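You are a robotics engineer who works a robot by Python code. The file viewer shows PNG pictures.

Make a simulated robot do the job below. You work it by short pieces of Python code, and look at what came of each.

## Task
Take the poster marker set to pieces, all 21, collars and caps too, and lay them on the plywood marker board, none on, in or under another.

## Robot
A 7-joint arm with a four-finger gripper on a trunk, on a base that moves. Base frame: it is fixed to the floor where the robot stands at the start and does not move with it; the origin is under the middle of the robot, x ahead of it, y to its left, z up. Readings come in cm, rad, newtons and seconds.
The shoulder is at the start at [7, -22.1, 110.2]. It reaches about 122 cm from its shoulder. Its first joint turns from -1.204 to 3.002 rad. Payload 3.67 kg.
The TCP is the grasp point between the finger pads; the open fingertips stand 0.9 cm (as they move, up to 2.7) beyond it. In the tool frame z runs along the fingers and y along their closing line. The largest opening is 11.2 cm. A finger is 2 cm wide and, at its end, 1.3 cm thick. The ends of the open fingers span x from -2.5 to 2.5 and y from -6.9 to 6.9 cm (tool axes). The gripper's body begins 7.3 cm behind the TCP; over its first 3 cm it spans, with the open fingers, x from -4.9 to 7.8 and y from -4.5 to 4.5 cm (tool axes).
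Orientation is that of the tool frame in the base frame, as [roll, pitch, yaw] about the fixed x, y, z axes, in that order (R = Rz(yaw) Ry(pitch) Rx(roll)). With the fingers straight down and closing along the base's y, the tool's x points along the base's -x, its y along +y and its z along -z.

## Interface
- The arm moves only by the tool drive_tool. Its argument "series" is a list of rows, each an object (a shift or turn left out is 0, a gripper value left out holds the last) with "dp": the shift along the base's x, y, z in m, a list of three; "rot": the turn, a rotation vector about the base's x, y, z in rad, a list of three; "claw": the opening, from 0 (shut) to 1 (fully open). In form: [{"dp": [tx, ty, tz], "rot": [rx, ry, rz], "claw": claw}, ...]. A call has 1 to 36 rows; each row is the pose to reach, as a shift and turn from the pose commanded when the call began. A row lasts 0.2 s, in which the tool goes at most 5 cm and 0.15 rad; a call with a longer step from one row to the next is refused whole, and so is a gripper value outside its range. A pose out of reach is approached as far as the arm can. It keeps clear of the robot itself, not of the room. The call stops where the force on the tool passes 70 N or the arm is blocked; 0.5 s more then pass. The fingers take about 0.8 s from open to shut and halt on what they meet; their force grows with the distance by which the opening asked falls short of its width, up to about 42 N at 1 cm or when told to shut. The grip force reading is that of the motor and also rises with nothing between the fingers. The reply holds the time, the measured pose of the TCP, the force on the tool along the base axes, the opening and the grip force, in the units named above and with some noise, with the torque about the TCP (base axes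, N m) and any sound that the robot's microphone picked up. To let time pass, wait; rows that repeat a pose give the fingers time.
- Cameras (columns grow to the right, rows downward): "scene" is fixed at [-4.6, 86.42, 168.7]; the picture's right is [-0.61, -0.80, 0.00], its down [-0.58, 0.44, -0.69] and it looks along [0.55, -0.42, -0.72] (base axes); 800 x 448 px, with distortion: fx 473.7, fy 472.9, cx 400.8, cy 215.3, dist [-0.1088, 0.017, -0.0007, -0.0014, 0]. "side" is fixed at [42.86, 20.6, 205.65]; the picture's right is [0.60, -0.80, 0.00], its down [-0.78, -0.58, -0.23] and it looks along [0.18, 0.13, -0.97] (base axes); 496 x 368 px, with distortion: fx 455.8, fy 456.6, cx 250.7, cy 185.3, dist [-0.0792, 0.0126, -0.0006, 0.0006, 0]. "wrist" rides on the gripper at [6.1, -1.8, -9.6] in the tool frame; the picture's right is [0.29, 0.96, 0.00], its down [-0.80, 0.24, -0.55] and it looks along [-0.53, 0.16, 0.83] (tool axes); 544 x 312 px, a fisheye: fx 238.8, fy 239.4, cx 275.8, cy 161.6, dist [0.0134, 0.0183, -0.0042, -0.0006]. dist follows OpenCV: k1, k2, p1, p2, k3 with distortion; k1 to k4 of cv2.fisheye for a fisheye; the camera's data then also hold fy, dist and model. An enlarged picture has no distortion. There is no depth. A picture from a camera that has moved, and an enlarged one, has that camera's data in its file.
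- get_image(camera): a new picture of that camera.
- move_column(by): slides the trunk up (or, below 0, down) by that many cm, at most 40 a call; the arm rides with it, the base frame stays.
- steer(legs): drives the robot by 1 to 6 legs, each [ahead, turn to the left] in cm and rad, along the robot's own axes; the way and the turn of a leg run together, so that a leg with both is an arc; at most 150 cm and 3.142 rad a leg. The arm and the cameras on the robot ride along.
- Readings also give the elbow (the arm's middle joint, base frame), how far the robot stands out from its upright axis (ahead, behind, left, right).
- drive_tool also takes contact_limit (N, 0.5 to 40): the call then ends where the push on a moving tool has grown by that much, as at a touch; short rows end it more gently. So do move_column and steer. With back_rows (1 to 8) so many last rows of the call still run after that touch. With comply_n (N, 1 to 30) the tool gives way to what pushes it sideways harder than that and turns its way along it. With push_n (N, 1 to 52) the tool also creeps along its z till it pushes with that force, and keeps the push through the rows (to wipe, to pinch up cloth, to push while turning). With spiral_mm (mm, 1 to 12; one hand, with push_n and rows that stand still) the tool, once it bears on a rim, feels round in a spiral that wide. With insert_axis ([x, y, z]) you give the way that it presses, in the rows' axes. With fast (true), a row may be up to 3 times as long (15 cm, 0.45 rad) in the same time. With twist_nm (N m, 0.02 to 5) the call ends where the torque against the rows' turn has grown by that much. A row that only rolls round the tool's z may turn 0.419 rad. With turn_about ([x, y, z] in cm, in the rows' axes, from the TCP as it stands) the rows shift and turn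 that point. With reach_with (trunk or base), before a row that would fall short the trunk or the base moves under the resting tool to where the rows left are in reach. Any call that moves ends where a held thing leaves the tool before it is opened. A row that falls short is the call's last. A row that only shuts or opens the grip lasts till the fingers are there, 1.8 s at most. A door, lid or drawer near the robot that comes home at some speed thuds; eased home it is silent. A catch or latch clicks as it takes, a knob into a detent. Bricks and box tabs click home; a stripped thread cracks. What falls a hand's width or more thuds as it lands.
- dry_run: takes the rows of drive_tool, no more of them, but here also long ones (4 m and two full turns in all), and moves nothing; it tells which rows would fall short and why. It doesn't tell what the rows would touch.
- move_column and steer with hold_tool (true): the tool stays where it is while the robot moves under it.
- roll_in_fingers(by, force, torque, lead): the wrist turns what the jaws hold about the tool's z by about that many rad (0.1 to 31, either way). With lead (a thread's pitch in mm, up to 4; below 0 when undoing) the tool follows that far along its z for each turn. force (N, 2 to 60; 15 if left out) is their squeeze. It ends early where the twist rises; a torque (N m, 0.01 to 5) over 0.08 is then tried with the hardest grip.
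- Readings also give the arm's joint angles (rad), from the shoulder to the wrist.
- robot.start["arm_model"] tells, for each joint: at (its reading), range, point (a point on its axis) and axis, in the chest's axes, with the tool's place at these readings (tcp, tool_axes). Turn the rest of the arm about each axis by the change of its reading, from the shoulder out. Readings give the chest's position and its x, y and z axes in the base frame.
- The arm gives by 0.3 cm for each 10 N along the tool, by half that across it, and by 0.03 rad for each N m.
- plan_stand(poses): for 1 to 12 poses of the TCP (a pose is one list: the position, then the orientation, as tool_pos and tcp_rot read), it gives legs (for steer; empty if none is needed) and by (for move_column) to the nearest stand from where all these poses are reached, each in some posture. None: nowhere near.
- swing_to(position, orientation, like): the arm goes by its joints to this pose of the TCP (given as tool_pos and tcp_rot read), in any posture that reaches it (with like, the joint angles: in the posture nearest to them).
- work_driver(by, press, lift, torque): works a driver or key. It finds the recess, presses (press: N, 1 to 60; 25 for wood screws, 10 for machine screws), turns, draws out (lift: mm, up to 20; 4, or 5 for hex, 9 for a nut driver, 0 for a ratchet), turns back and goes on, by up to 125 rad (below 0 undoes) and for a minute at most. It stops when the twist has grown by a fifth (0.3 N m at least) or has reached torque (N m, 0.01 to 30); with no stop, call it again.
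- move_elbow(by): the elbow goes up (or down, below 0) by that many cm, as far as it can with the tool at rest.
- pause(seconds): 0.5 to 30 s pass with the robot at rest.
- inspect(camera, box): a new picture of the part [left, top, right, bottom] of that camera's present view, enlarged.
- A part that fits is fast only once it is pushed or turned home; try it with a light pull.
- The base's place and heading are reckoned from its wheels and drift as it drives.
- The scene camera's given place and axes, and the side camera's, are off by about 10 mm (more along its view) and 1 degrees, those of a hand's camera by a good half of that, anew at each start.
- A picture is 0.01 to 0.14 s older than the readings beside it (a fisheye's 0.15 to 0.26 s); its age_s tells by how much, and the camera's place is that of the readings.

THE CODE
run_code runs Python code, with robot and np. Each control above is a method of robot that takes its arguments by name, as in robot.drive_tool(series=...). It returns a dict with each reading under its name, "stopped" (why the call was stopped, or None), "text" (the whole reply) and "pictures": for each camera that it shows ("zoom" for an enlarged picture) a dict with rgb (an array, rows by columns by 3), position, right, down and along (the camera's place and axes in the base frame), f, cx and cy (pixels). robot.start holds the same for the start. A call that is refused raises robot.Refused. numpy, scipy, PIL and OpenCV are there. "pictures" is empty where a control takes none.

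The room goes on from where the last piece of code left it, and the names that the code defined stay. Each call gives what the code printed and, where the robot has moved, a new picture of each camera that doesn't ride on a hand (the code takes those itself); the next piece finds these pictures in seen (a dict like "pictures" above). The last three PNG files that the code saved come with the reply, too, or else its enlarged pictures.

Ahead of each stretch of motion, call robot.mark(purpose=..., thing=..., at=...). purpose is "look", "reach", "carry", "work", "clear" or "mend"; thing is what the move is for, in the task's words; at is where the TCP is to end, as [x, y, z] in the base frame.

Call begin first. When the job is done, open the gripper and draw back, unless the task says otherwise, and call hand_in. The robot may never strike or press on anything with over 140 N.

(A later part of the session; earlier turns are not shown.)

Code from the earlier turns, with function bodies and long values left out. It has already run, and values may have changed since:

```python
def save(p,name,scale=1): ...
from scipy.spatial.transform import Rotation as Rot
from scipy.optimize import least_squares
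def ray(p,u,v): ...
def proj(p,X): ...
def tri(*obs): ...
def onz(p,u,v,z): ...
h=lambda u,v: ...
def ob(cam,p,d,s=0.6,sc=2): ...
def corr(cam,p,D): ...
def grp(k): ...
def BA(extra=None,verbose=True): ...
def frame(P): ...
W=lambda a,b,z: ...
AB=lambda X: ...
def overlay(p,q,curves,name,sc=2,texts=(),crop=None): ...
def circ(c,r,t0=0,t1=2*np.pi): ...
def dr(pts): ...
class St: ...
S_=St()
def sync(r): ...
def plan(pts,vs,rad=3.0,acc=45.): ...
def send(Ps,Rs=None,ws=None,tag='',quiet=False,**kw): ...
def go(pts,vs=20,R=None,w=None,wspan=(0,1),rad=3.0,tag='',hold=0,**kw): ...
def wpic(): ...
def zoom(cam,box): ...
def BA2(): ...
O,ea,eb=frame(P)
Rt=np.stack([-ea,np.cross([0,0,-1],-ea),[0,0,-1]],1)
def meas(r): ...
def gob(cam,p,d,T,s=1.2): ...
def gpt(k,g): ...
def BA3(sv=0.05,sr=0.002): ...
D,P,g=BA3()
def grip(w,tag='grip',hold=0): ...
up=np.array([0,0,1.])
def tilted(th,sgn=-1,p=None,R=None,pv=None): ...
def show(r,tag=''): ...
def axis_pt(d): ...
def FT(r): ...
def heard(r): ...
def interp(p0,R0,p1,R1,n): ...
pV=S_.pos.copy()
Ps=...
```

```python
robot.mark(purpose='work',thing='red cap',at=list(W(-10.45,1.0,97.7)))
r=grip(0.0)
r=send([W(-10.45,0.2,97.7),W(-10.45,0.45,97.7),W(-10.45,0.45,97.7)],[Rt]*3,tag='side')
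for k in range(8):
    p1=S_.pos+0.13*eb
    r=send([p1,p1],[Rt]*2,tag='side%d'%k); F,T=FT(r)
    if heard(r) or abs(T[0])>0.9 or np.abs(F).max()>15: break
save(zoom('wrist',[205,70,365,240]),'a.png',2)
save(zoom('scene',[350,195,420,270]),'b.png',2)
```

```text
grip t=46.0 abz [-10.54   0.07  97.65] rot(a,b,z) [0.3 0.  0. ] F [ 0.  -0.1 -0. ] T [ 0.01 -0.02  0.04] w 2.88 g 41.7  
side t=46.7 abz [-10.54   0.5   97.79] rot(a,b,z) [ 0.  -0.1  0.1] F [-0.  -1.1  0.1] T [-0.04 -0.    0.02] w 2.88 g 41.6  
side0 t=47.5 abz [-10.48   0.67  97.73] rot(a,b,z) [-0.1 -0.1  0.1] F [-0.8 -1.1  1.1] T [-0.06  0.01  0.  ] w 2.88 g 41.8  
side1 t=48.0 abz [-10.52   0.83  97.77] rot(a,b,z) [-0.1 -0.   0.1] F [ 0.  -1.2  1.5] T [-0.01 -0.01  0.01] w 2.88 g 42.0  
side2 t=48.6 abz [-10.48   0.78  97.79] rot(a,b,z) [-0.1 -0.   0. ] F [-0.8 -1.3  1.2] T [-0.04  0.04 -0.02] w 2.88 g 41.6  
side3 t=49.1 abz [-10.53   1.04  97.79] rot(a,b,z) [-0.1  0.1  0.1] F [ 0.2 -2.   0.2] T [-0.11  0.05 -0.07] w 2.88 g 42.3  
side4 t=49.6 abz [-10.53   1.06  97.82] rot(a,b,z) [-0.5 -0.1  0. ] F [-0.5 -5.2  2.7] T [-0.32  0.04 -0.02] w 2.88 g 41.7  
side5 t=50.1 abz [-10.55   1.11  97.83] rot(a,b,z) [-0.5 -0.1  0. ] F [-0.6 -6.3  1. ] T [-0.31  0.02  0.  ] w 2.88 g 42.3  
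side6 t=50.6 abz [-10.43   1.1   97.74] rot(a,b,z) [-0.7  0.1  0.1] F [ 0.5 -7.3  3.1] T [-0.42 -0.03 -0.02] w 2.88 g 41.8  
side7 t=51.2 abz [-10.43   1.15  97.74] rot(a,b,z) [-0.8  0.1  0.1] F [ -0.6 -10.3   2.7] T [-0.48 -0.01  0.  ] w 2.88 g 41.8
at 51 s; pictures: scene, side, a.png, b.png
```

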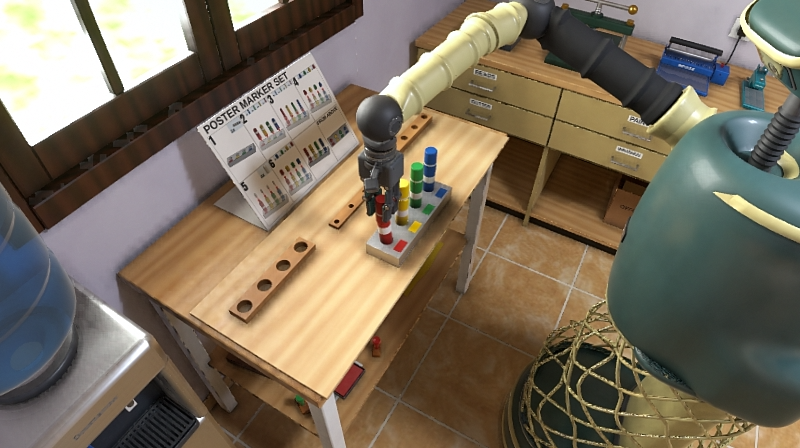

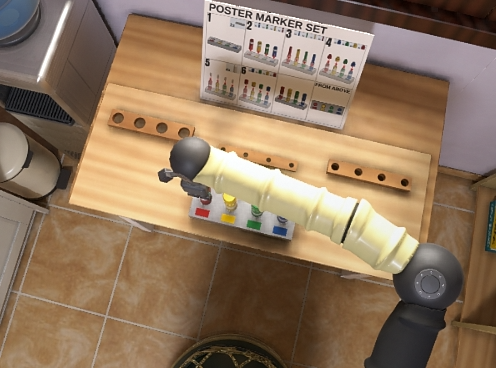

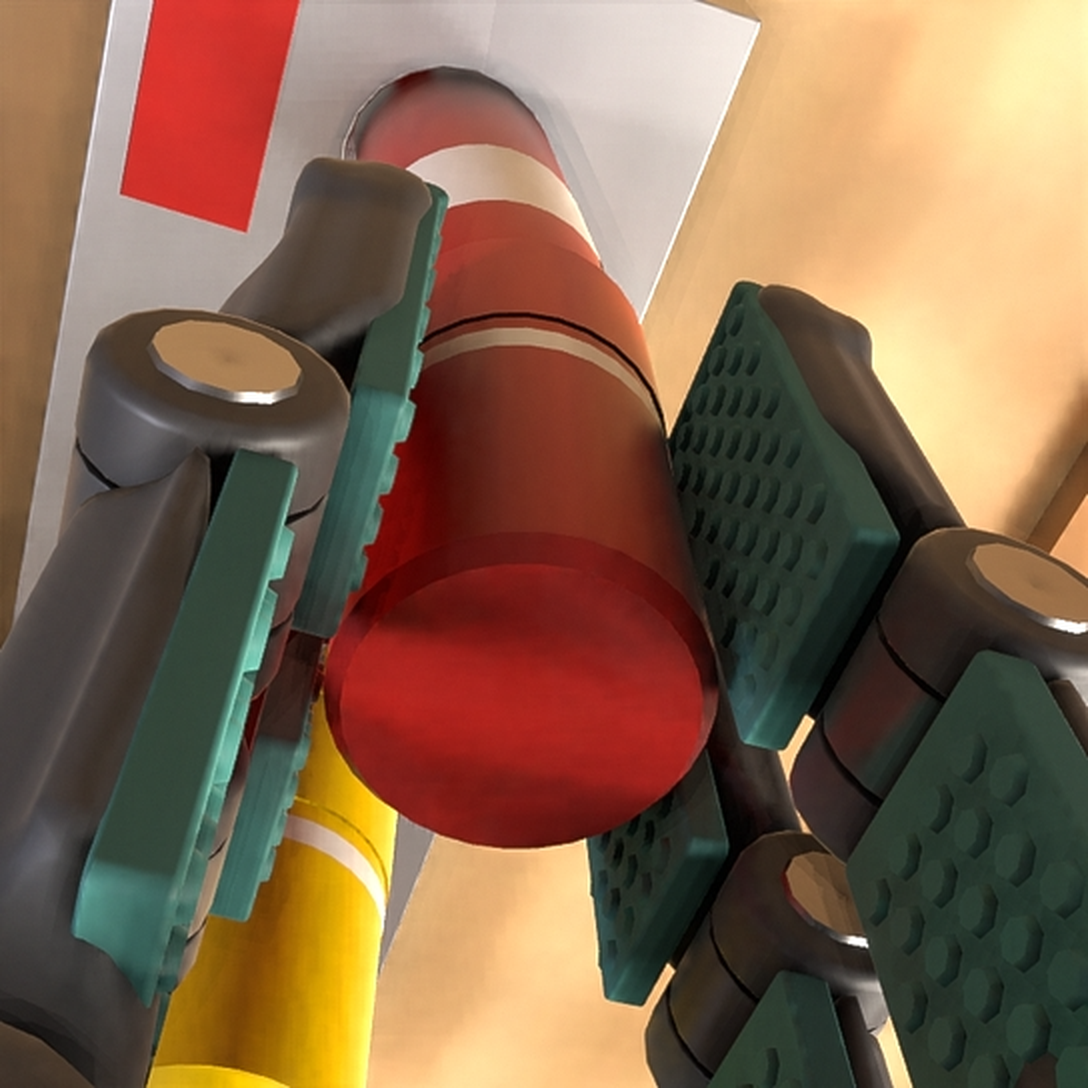

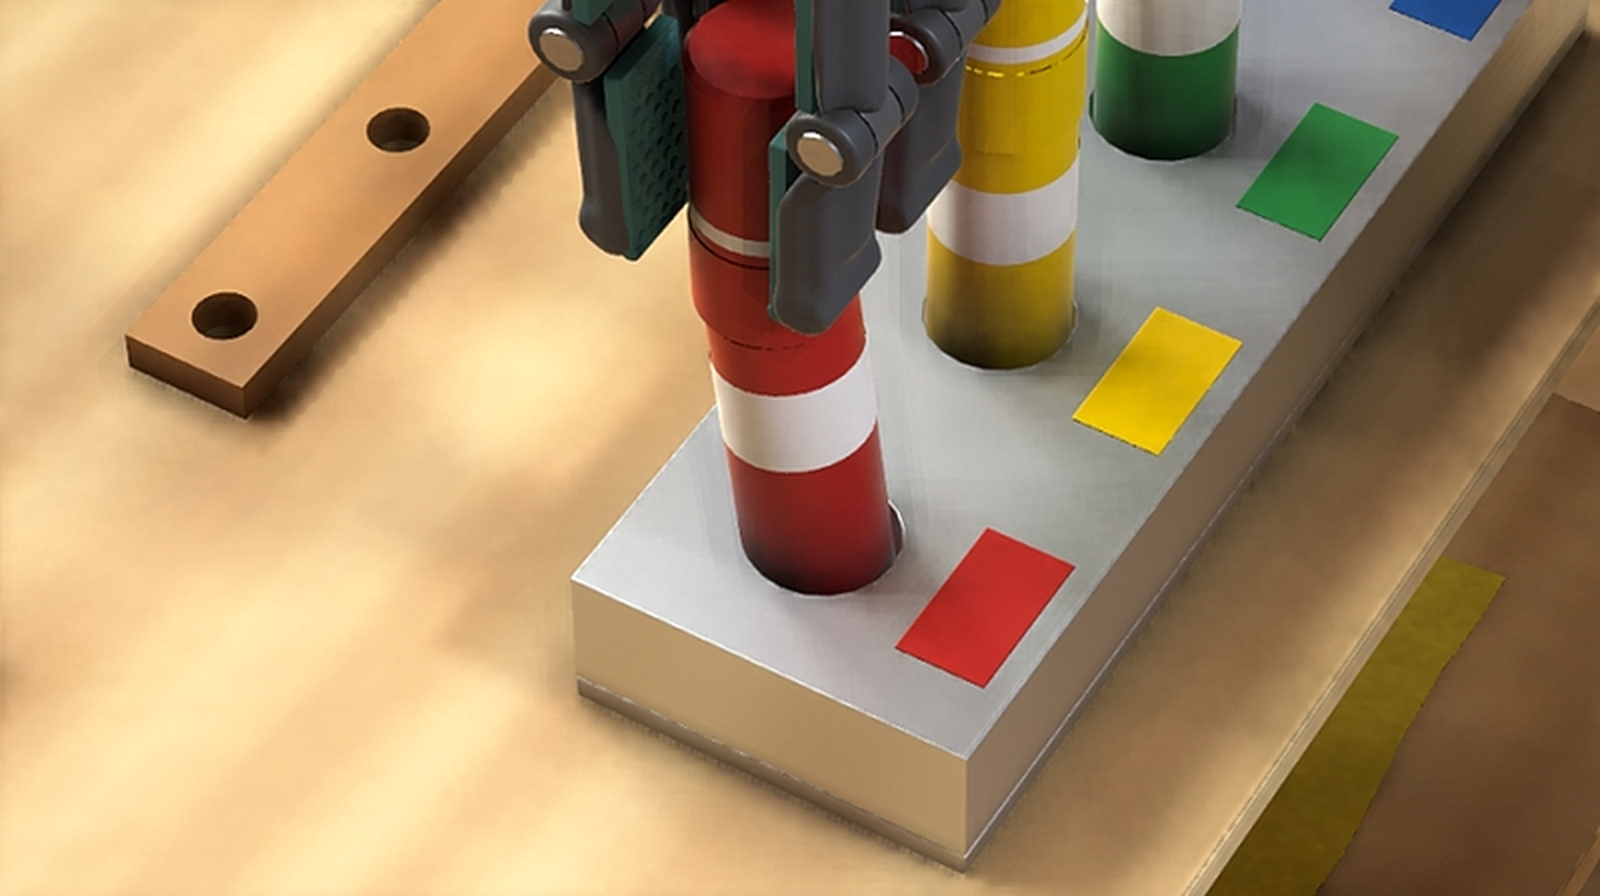

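```python
Fp=10
for k in range(6):
    p1=S_.pos+0.15*eb
    r=send([p1,p1],[Rt]*2,tag='side%d'%k); F,T=FT(r)
    if heard(r) or abs(T[0])>1.1 or np.abs(F).max()>19: break
save(zoom('wrist',[205,70,365,240]),'a.png',2)
save(zoom('scene',[350,195,420,270]),'b.png',2)
```

```text
side0 t=51.7 abz [-10.55   1.3   97.77] rot(a,b,z) [-1.  0. -0.] F [  0.8 -10.    3.1] T [-0.57 -0.04  0.02] w 2.88 g 41.6  
side1 t=52.2 abz [-10.49   1.43  97.79] rot(a,b,z) [-1.1  0.1  0.3] F [ -0.4 -12.9   4.6] T [-0.7   0.03  0.04] w 2.88 g 41.6  
side2 t=52.7 abz [-10.53   1.56  97.75] rot(a,b,z) [-1.1  0.1  0.3] F [  0.3 -12.    3.1] T [-0.66  0.02  0.01] w 2.88 g 41.6  
side3 t=53.3 abz [-10.5    1.71  97.73] rot(a,b,z) [-1.1  0.1  0.3] F [  0.1 -12.4   4.8] T [-0.68  0.01 -0.01] w 2.88 g 41.4  
side4 t=53.9 abz [-10.52   2.07  97.89] rot(a,b,z) [-0.9  0.1  0.2] F [ -0.9 -12.1   2.8] T [-0.59  0.06  0.03] w 2.88 g 41.8  
side5 t=54.4 abz [-10.56   2.15  97.79] rot(a,b,z) [-1.   0.1  0.2] F [ -0.1 -11.8   3.1] T [-0.57  0.03 -0.01] w 2.88 g 41.5
at 54 s; pictures: scene, side, a.png, b.png
```

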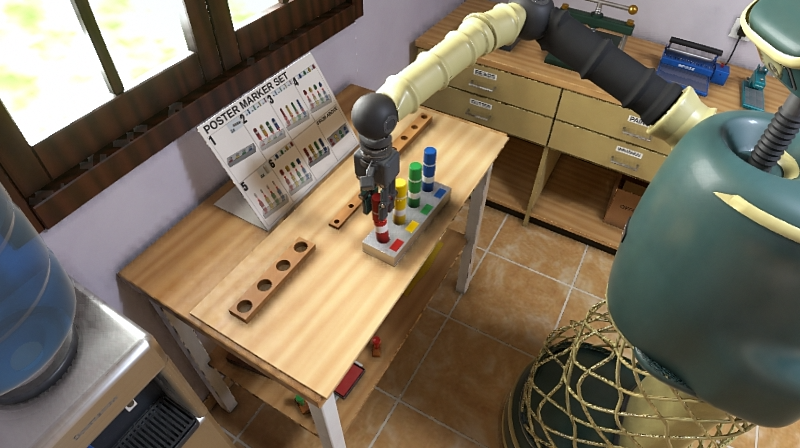

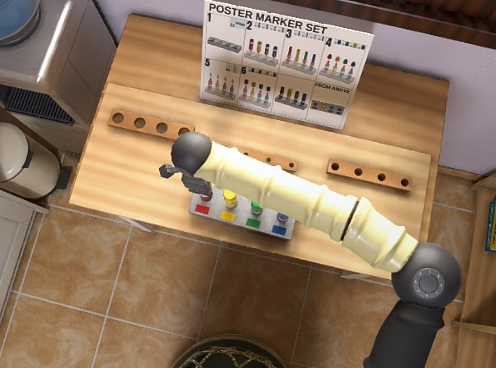

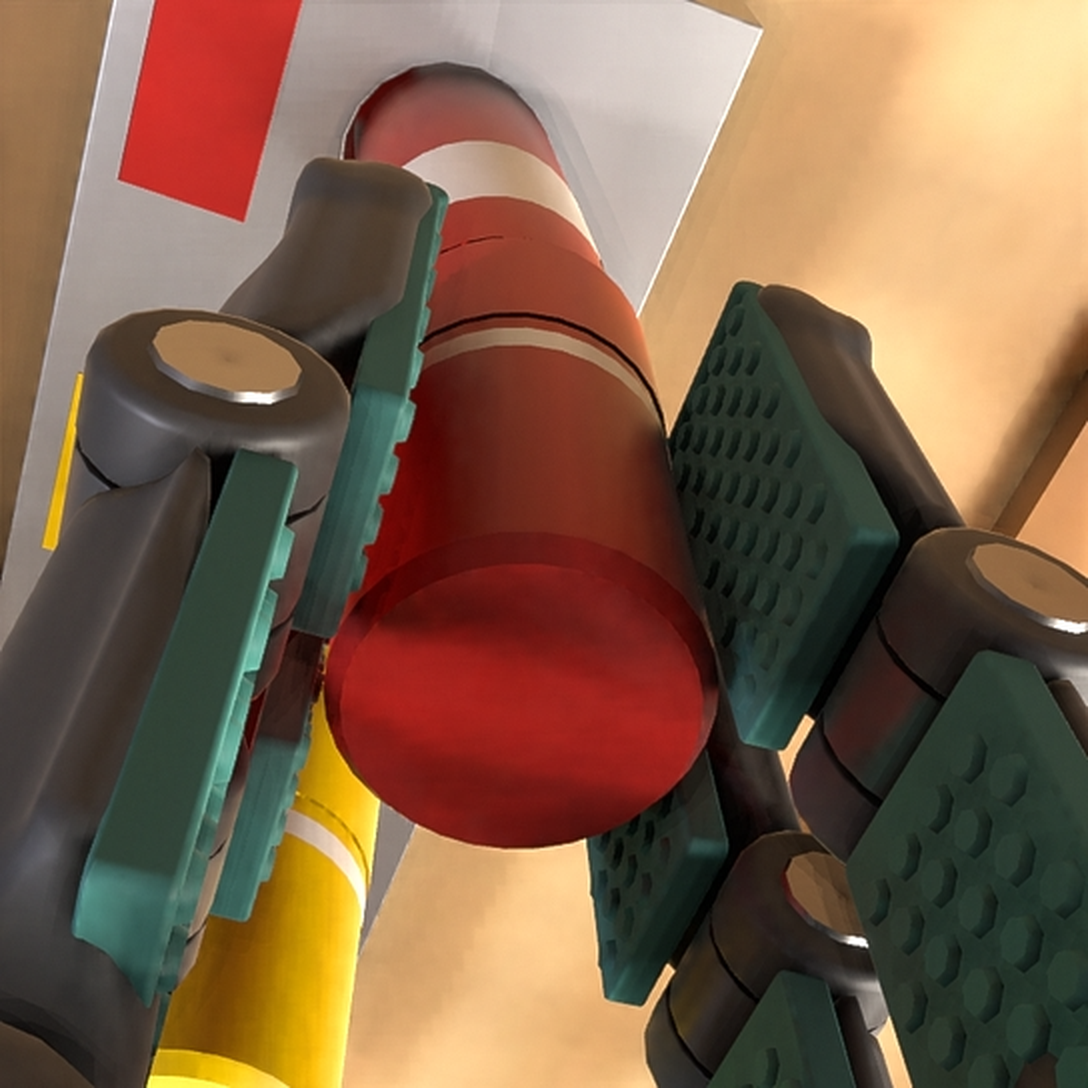

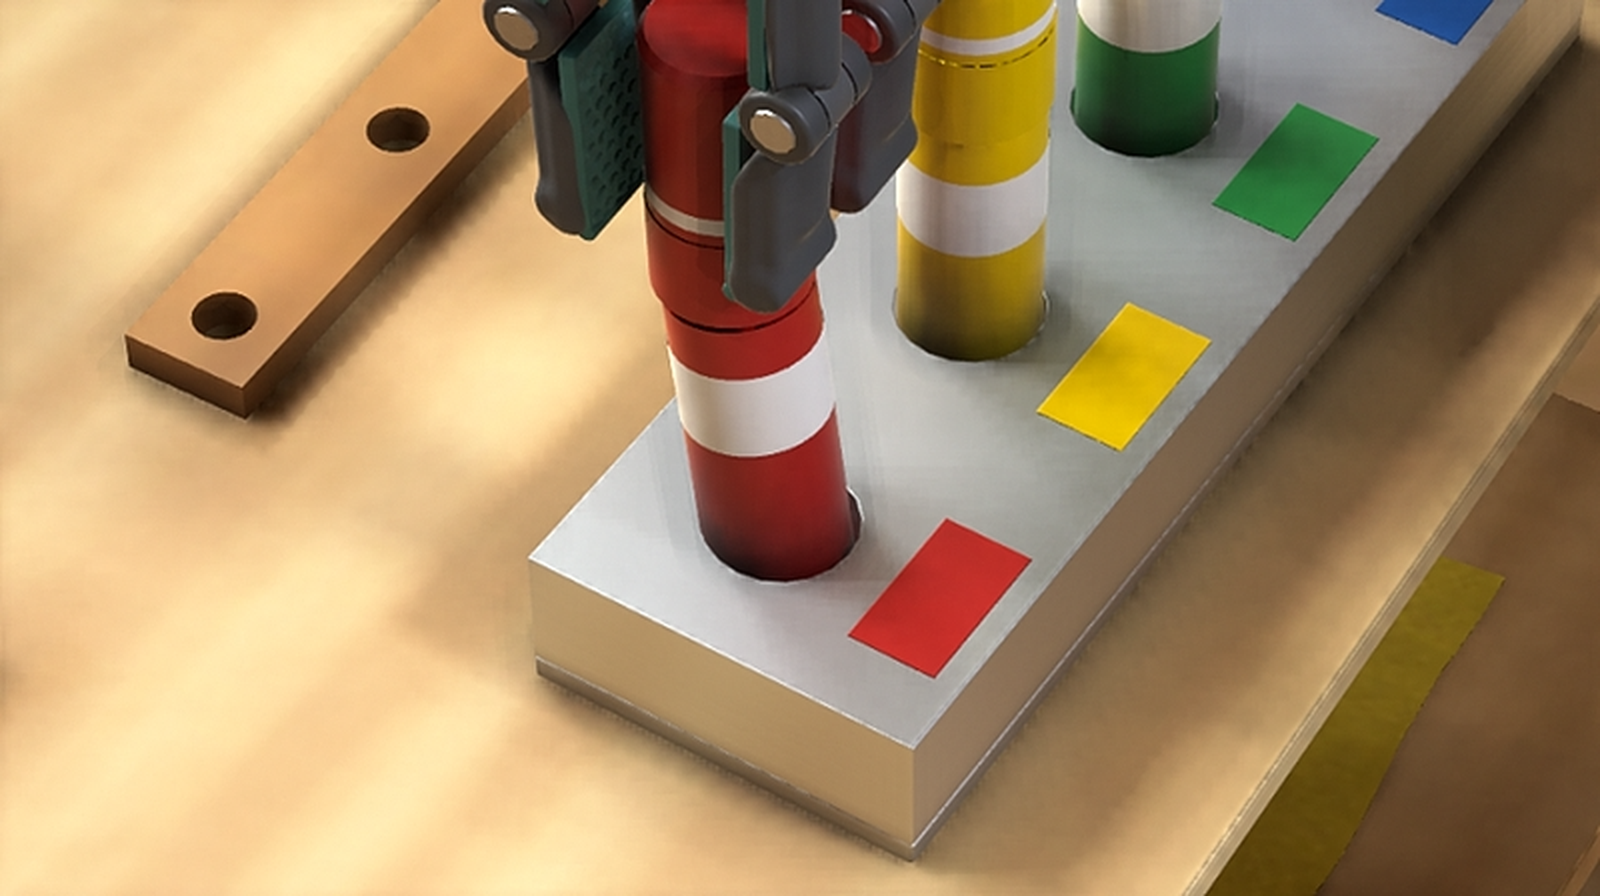

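```python
def dry(pts,Rs=None):
    Rs=Rs or [Rt]*len(pts)
    rows=[{'dp':list((X-S_.pos)/100),'rot':list(Rot.from_matrix(R@S_.R.T).as_rotvec())} for X,R in zip(pts,Rs)]
    return robot.dry_run(series=rows)['text'].split('\n')[0][:260]
for k in ['g3','g2','g1']:
    a,b,_=AB(P[k]); print(k,a,b,dry([W(-10.5,1,102),W(a,b,95),W(a,b,87.5)]))
zr=zoom('scene',[255,232,325,285]); q=corr('scene',zr,D)
overlay(zr,q,[(circ(P['g3'],1.7),(0,255,255)),(circ(P['g2'],1.6),(0,255,0)),(circ(P['g3']-[0,0,2],1.7),(255,255,0))],'a.png')
zr2=zoom('scene',[360,215,420,260]); q=corr('scene',zr2,D)
X=onz(q,*h(800,500),86.2)
save(zr2,'b.png',2)
```

```text
g3 -21.394504416345498 17.306247790523766 every row is in reach
g2 -27.857761319031074 17.3061256780257 every row is in reach
g1 -34.33592191805578 17.3040632686446 would fall short: row 2, 3 (row 2: joint 2 at its end (1 is at the shoulder); short by 3.5 cm and 0.0 rad; no clear posture reaches the last pose from here; it does with the base 20.0 cm ahead and 0.0 to the left; it does with the tool turned by [0.489, -0.192
at 54 s; pictures: scene, side, a.png, b.png
```

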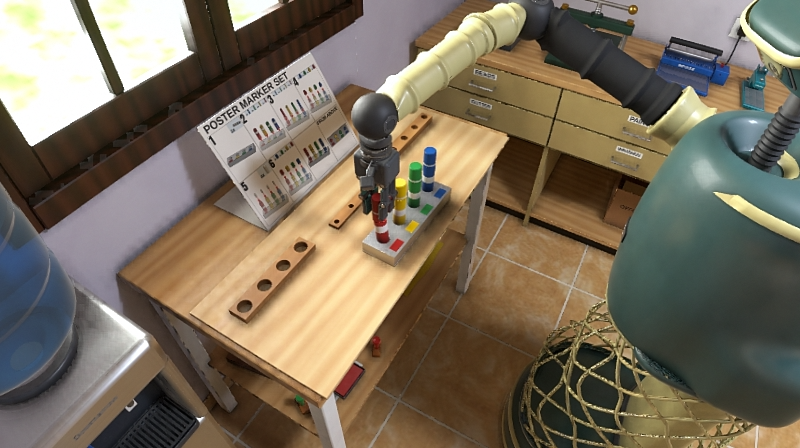

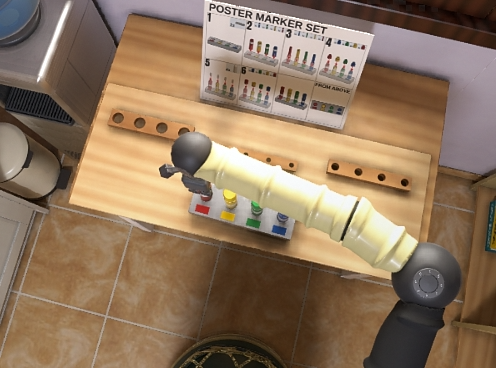

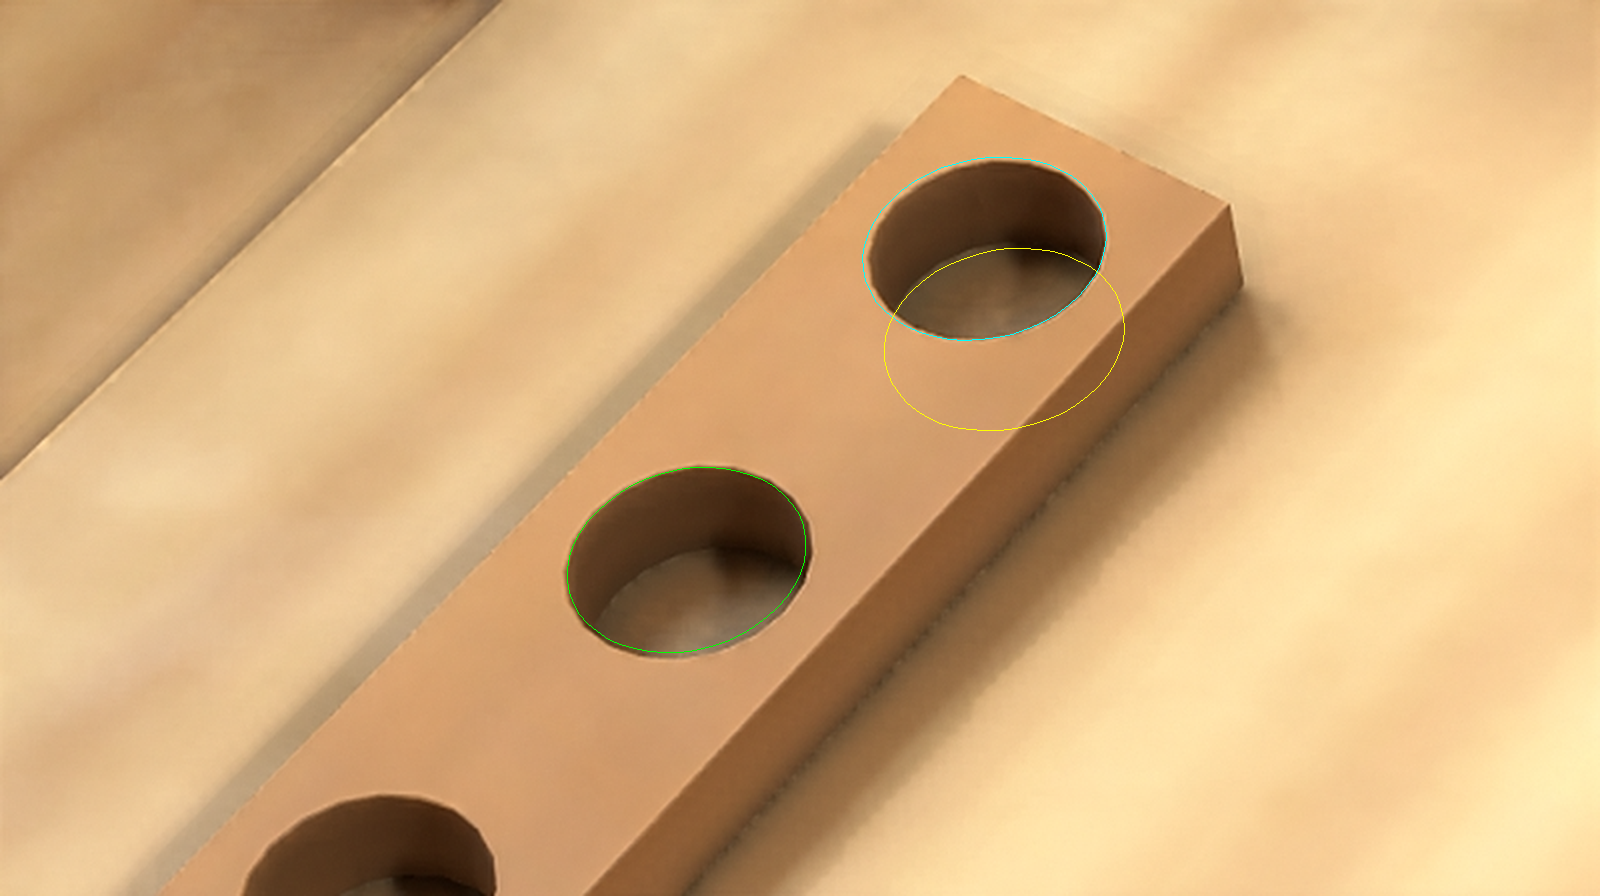

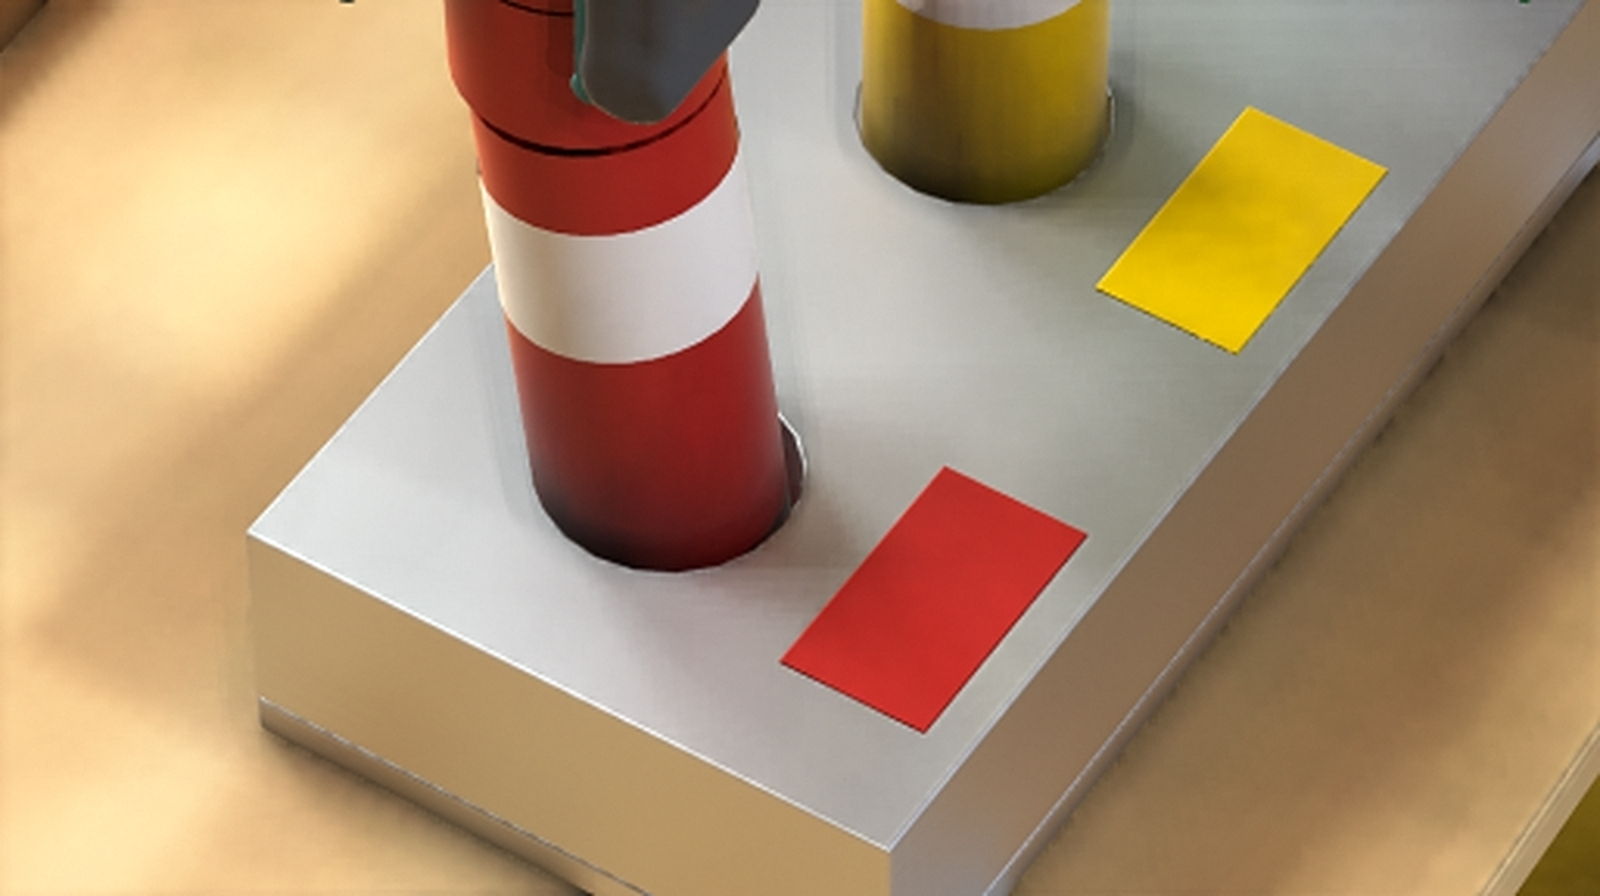

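```python
ga,gb,gz=AB(P['g3'])
robot.mark(purpose='carry',thing='red cap with collar, to the rack hole',at=list(W(ga,gb,90.6)))
r=go([W(-10.45,0.95,97.9),W(-10.45,0.95,102.2),W(ga,gb,97),W(ga,gb,90.7)],[3,7,18,10],R=Rt,rad=[0.4,1.5,3.5],tag='over hole',hold=2)
T5=meas(r)
z6=zoom('wrist',[205,10,365,200]); q=corr('wrist',z6,D)
def tcirc(T,x,y,z,r): return T[0]+circ([x,y,z],r)@T[1].T
overlay(z6,q,[(circ(P['g3'],1.65),(0,255,255)),(circ(P['g2'],1.65),(0,255,255)),(tcirc(T5,0,0,5.25,1.6),(0,255,0)),(tcirc(T5,0,0,-1.25,1.42),(0,255,0))],'a.png')
s8=zoom('scene',[265,205,335,270]); q=corr('scene',s8,D)
overlay(s8,q,[(circ(P['g3'],1.65),(0,255,255)),(tcirc(T5,0,0,5.25,1.6),(0,255,0))],'b.png')
save(zoom('scene',[355,185,425,260]),'c.png',2)
```

```text
over hole t=57.9 abz [-21.42  17.37  90.63] rot(a,b,z) [0.1 0.  0.1] F [ 0.   0.  -0.7] T [0.03 0.04 0.  ] w 2.88 g 41.9  ['heard: thud']
at 58 s; pictures: scene, side, a.png, b.png, c.png
```

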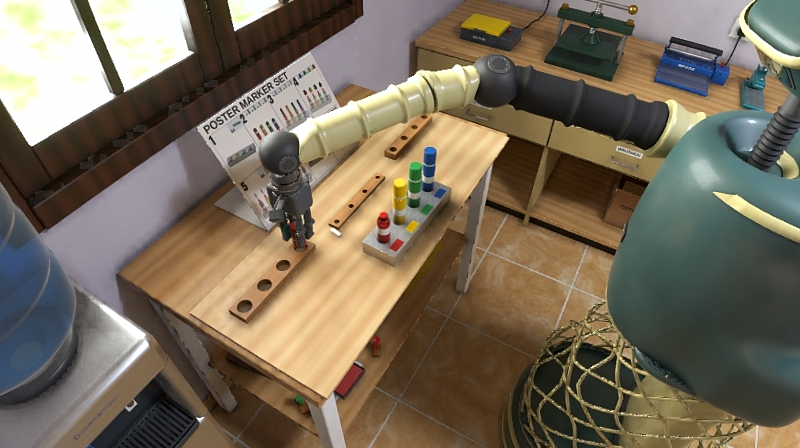

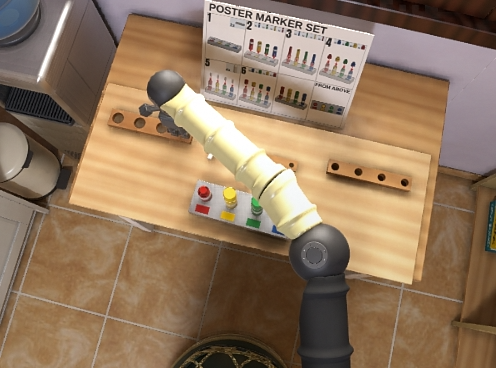

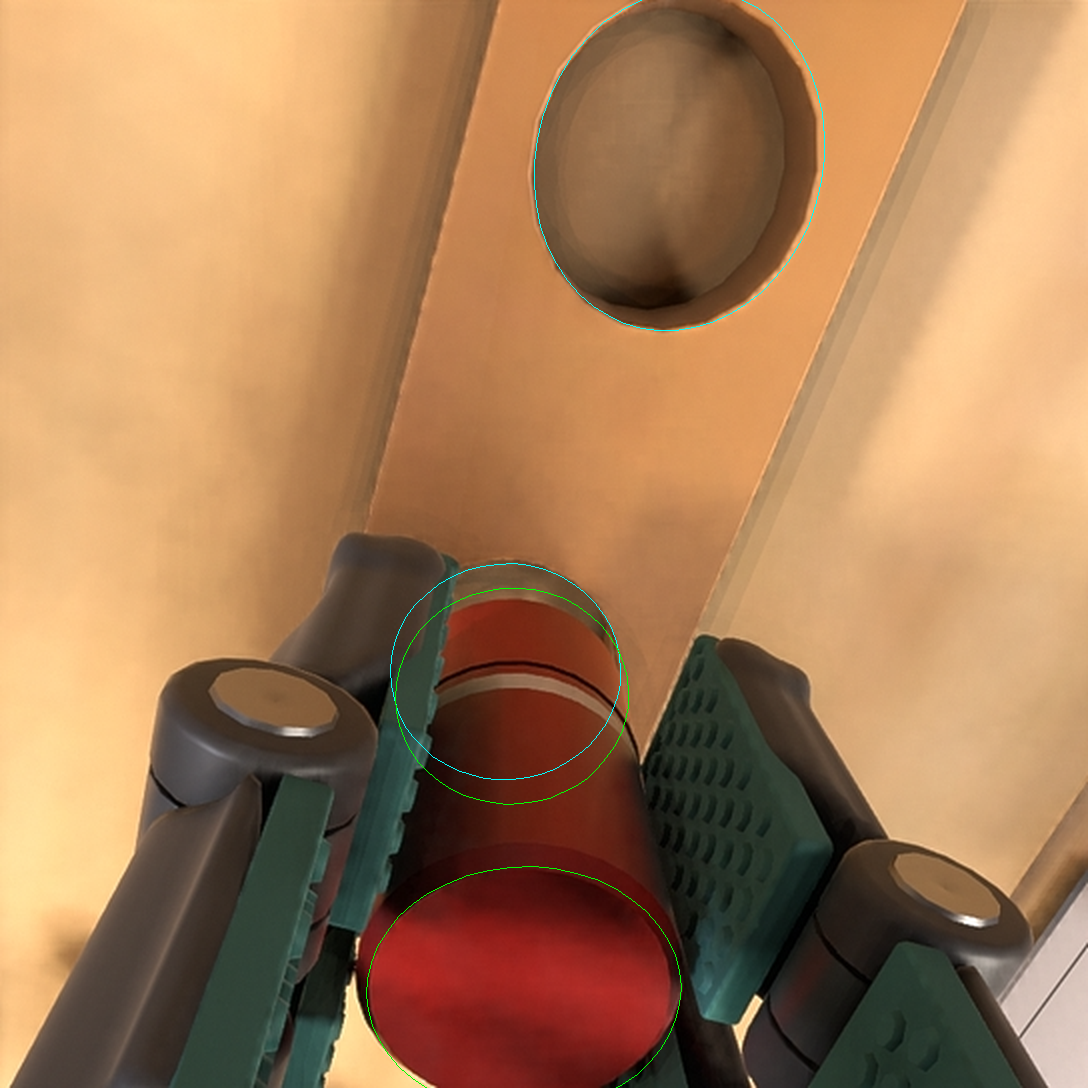

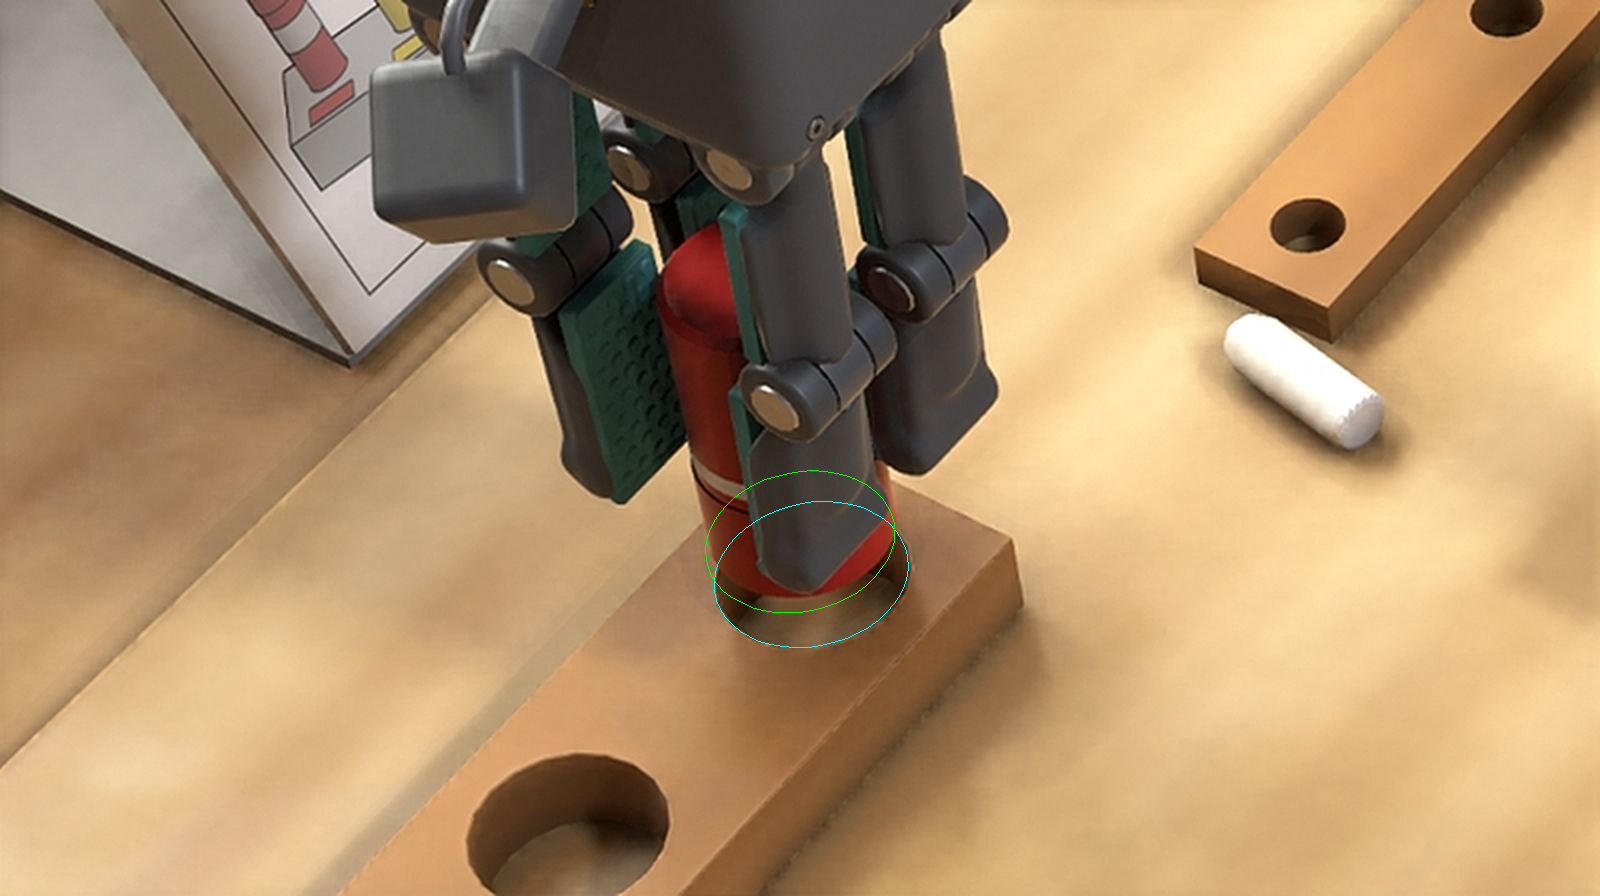

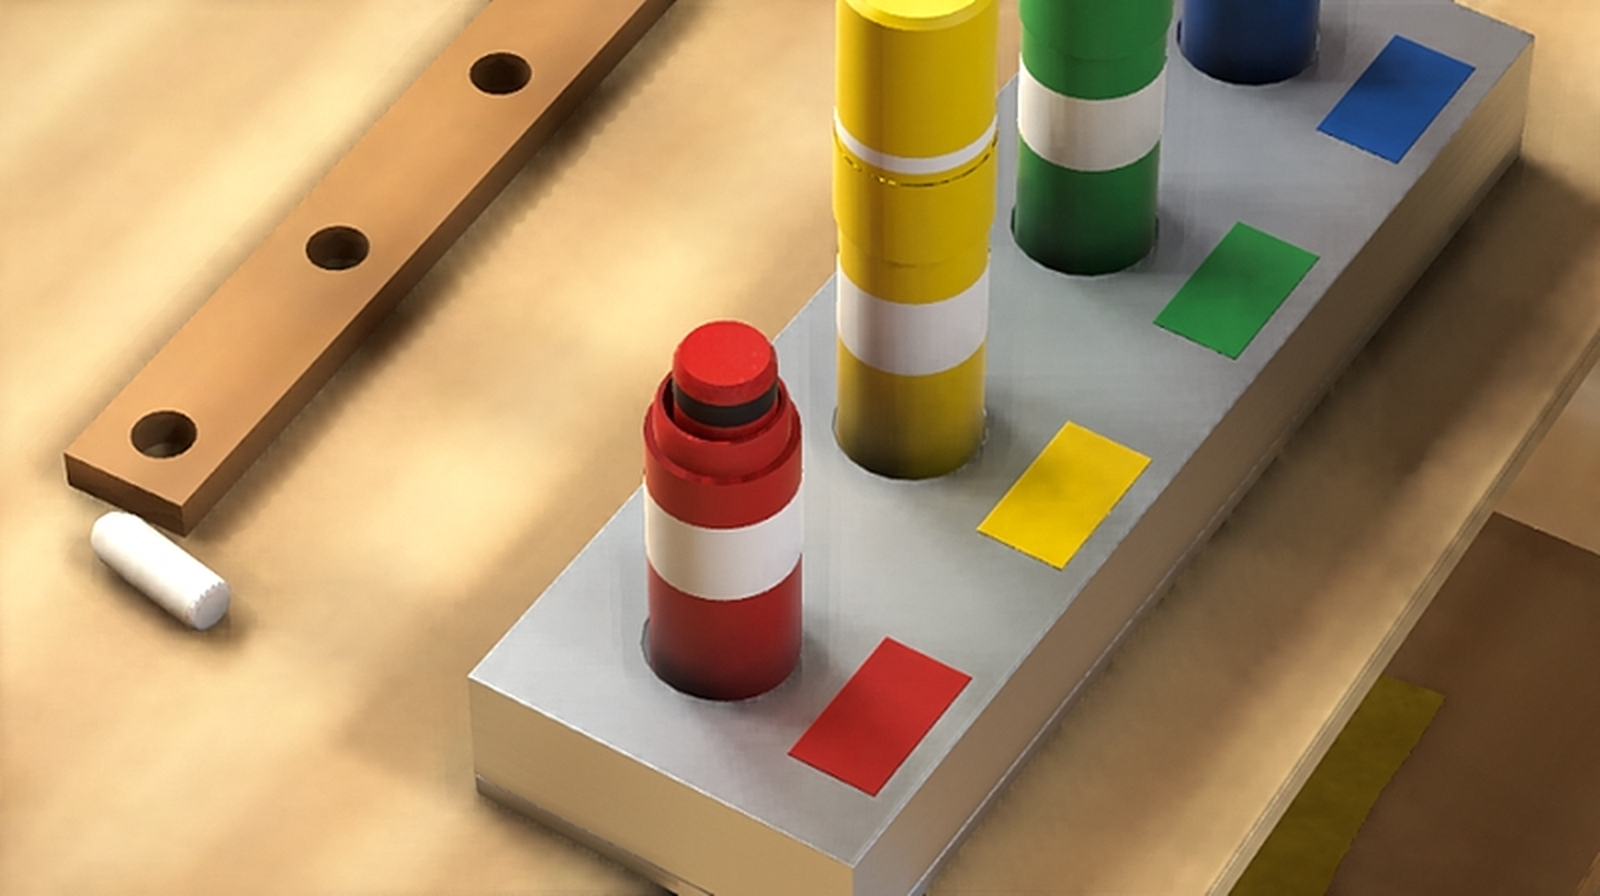

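```python
def fit_circle(obs,X0,r,free=(0,1,2),prior=None,fitr=False):
    """horizontal circle through rim pixels; obs: (q,[(u,v) at 2x])"""
    X0=np.array(X0,float); rays=[ray(q,*h(u,v)) for q,pts in obs for u,v in pts]
    def res(x):
        X=X0.copy(); X[list(free)]+=x[:len(free)]; rr=r+(x[-1] if fitr else 0)
        out=[np.linalg.norm((o+d*(X[2]-o[2])/d[2]-X)[:2])-rr for o,d in rays]
        if prior is not None: out+=list(x[:len(free)]*0.02/np.array(prior))
        return out
    s=least_squares(res,np.zeros(len(free)+fitr)); X=X0.copy(); X[list(free)]+=s.x[:len(free)]
    return X,r+(s.x[-1] if fitr else 0),np.abs(s.fun).max()
qw=corr('wrist',z6,D); qs=corr('scene',s8,D)
zz1=zoom('wrist',[250,95,315,145]); save(zz1,'a.png',2)
zz2=zoom('scene',[280,228,325,258]); save(zz2,'b.png',2)
X,rr,e=fit_circle([(qw,[(450,625),(480,605),(520,598),(560,605),(595,630),(615,665)]),(qs,[(716,560),(740,585),(790,597),(840,588),(875,570),(893,545)])],T5[0]-[0,0,5.2],1.6,prior=[.3,.3,.2])
print(AB(X),e,T5[1].T@(X-T5[0]))
print('g2',[AB(x) if i==0 else x for i,x in enumerate(fit_circle([(qw,[(532,172),(563,62),(614,13),(820,150),(797,48),(790,252),(730,311),(665,329),(600,312),(548,245)])],P['g2'],1.65,free=(0,1),fitr=True))],AB(P['g2']))
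print('nib',AB(onz(qs,*h(1240,335),83.1)),AB(onz(qs,*h(1360,423),83.1)))
```

```text
[-21.31  17.36  85.63] 0.08978514006047789 [-0.11 -0.01  5.  ]
g2 [array([-27.86,  17.27,  84.54]), np.float64(1.6435956516614687), np.float64(0.02356616671440892)] [-27.86  17.31  84.54]
nib [-12.1   15.13  83.1 ] [-12.75  12.03  83.1 ]
at 58 s; pictures: a.png, b.png
```

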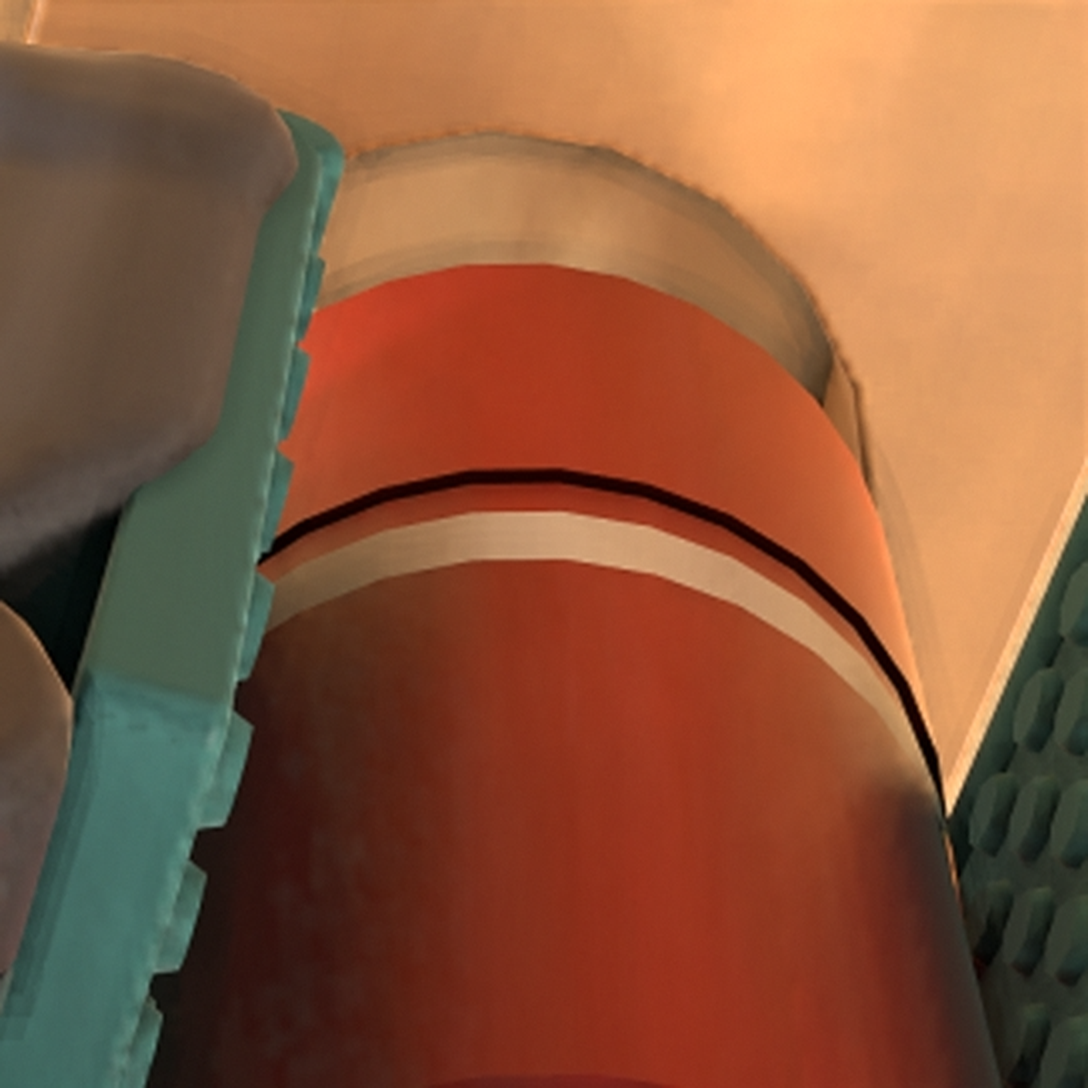

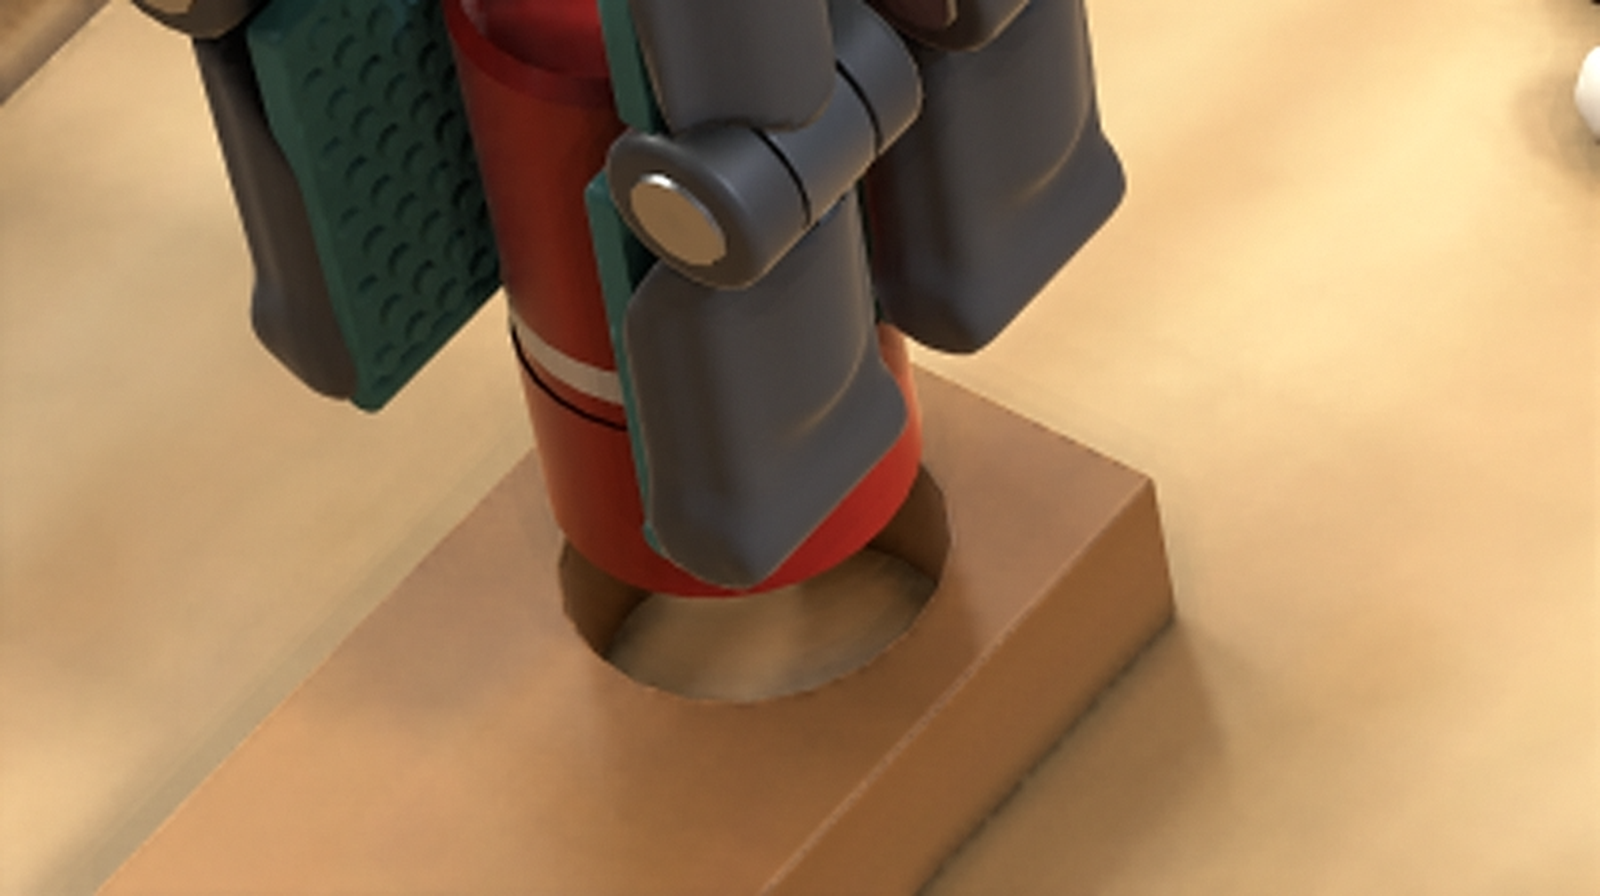

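```python
robot.mark(purpose='carry',thing='red cap with collar, into the rack hole',at=list(W(ga,gb,87.8)))
p=S_.pos-0.08*ea-0.08*eb
Ps=[np.r_[p[:2],z] for z in [90.3,89.9,89.6,89.35,89.1,88.7,88.3,87.95,87.8]]
r=send(Ps,[Rt]*len(Ps),tag='insert',contact_limit=4)
save(zoom('scene',[280,228,325,258]),'b.png',2)
```

```text
insert t=60.0 abz [-21.51  17.31  87.64] rot(a,b,z) [0.1 0.  0.1] F [ 1.2 -0.2 -0.7] T [ 0.01  0.03 -0.03] w 2.88 g 41.8
at 60 s; pictures: scene, side, b.png
```

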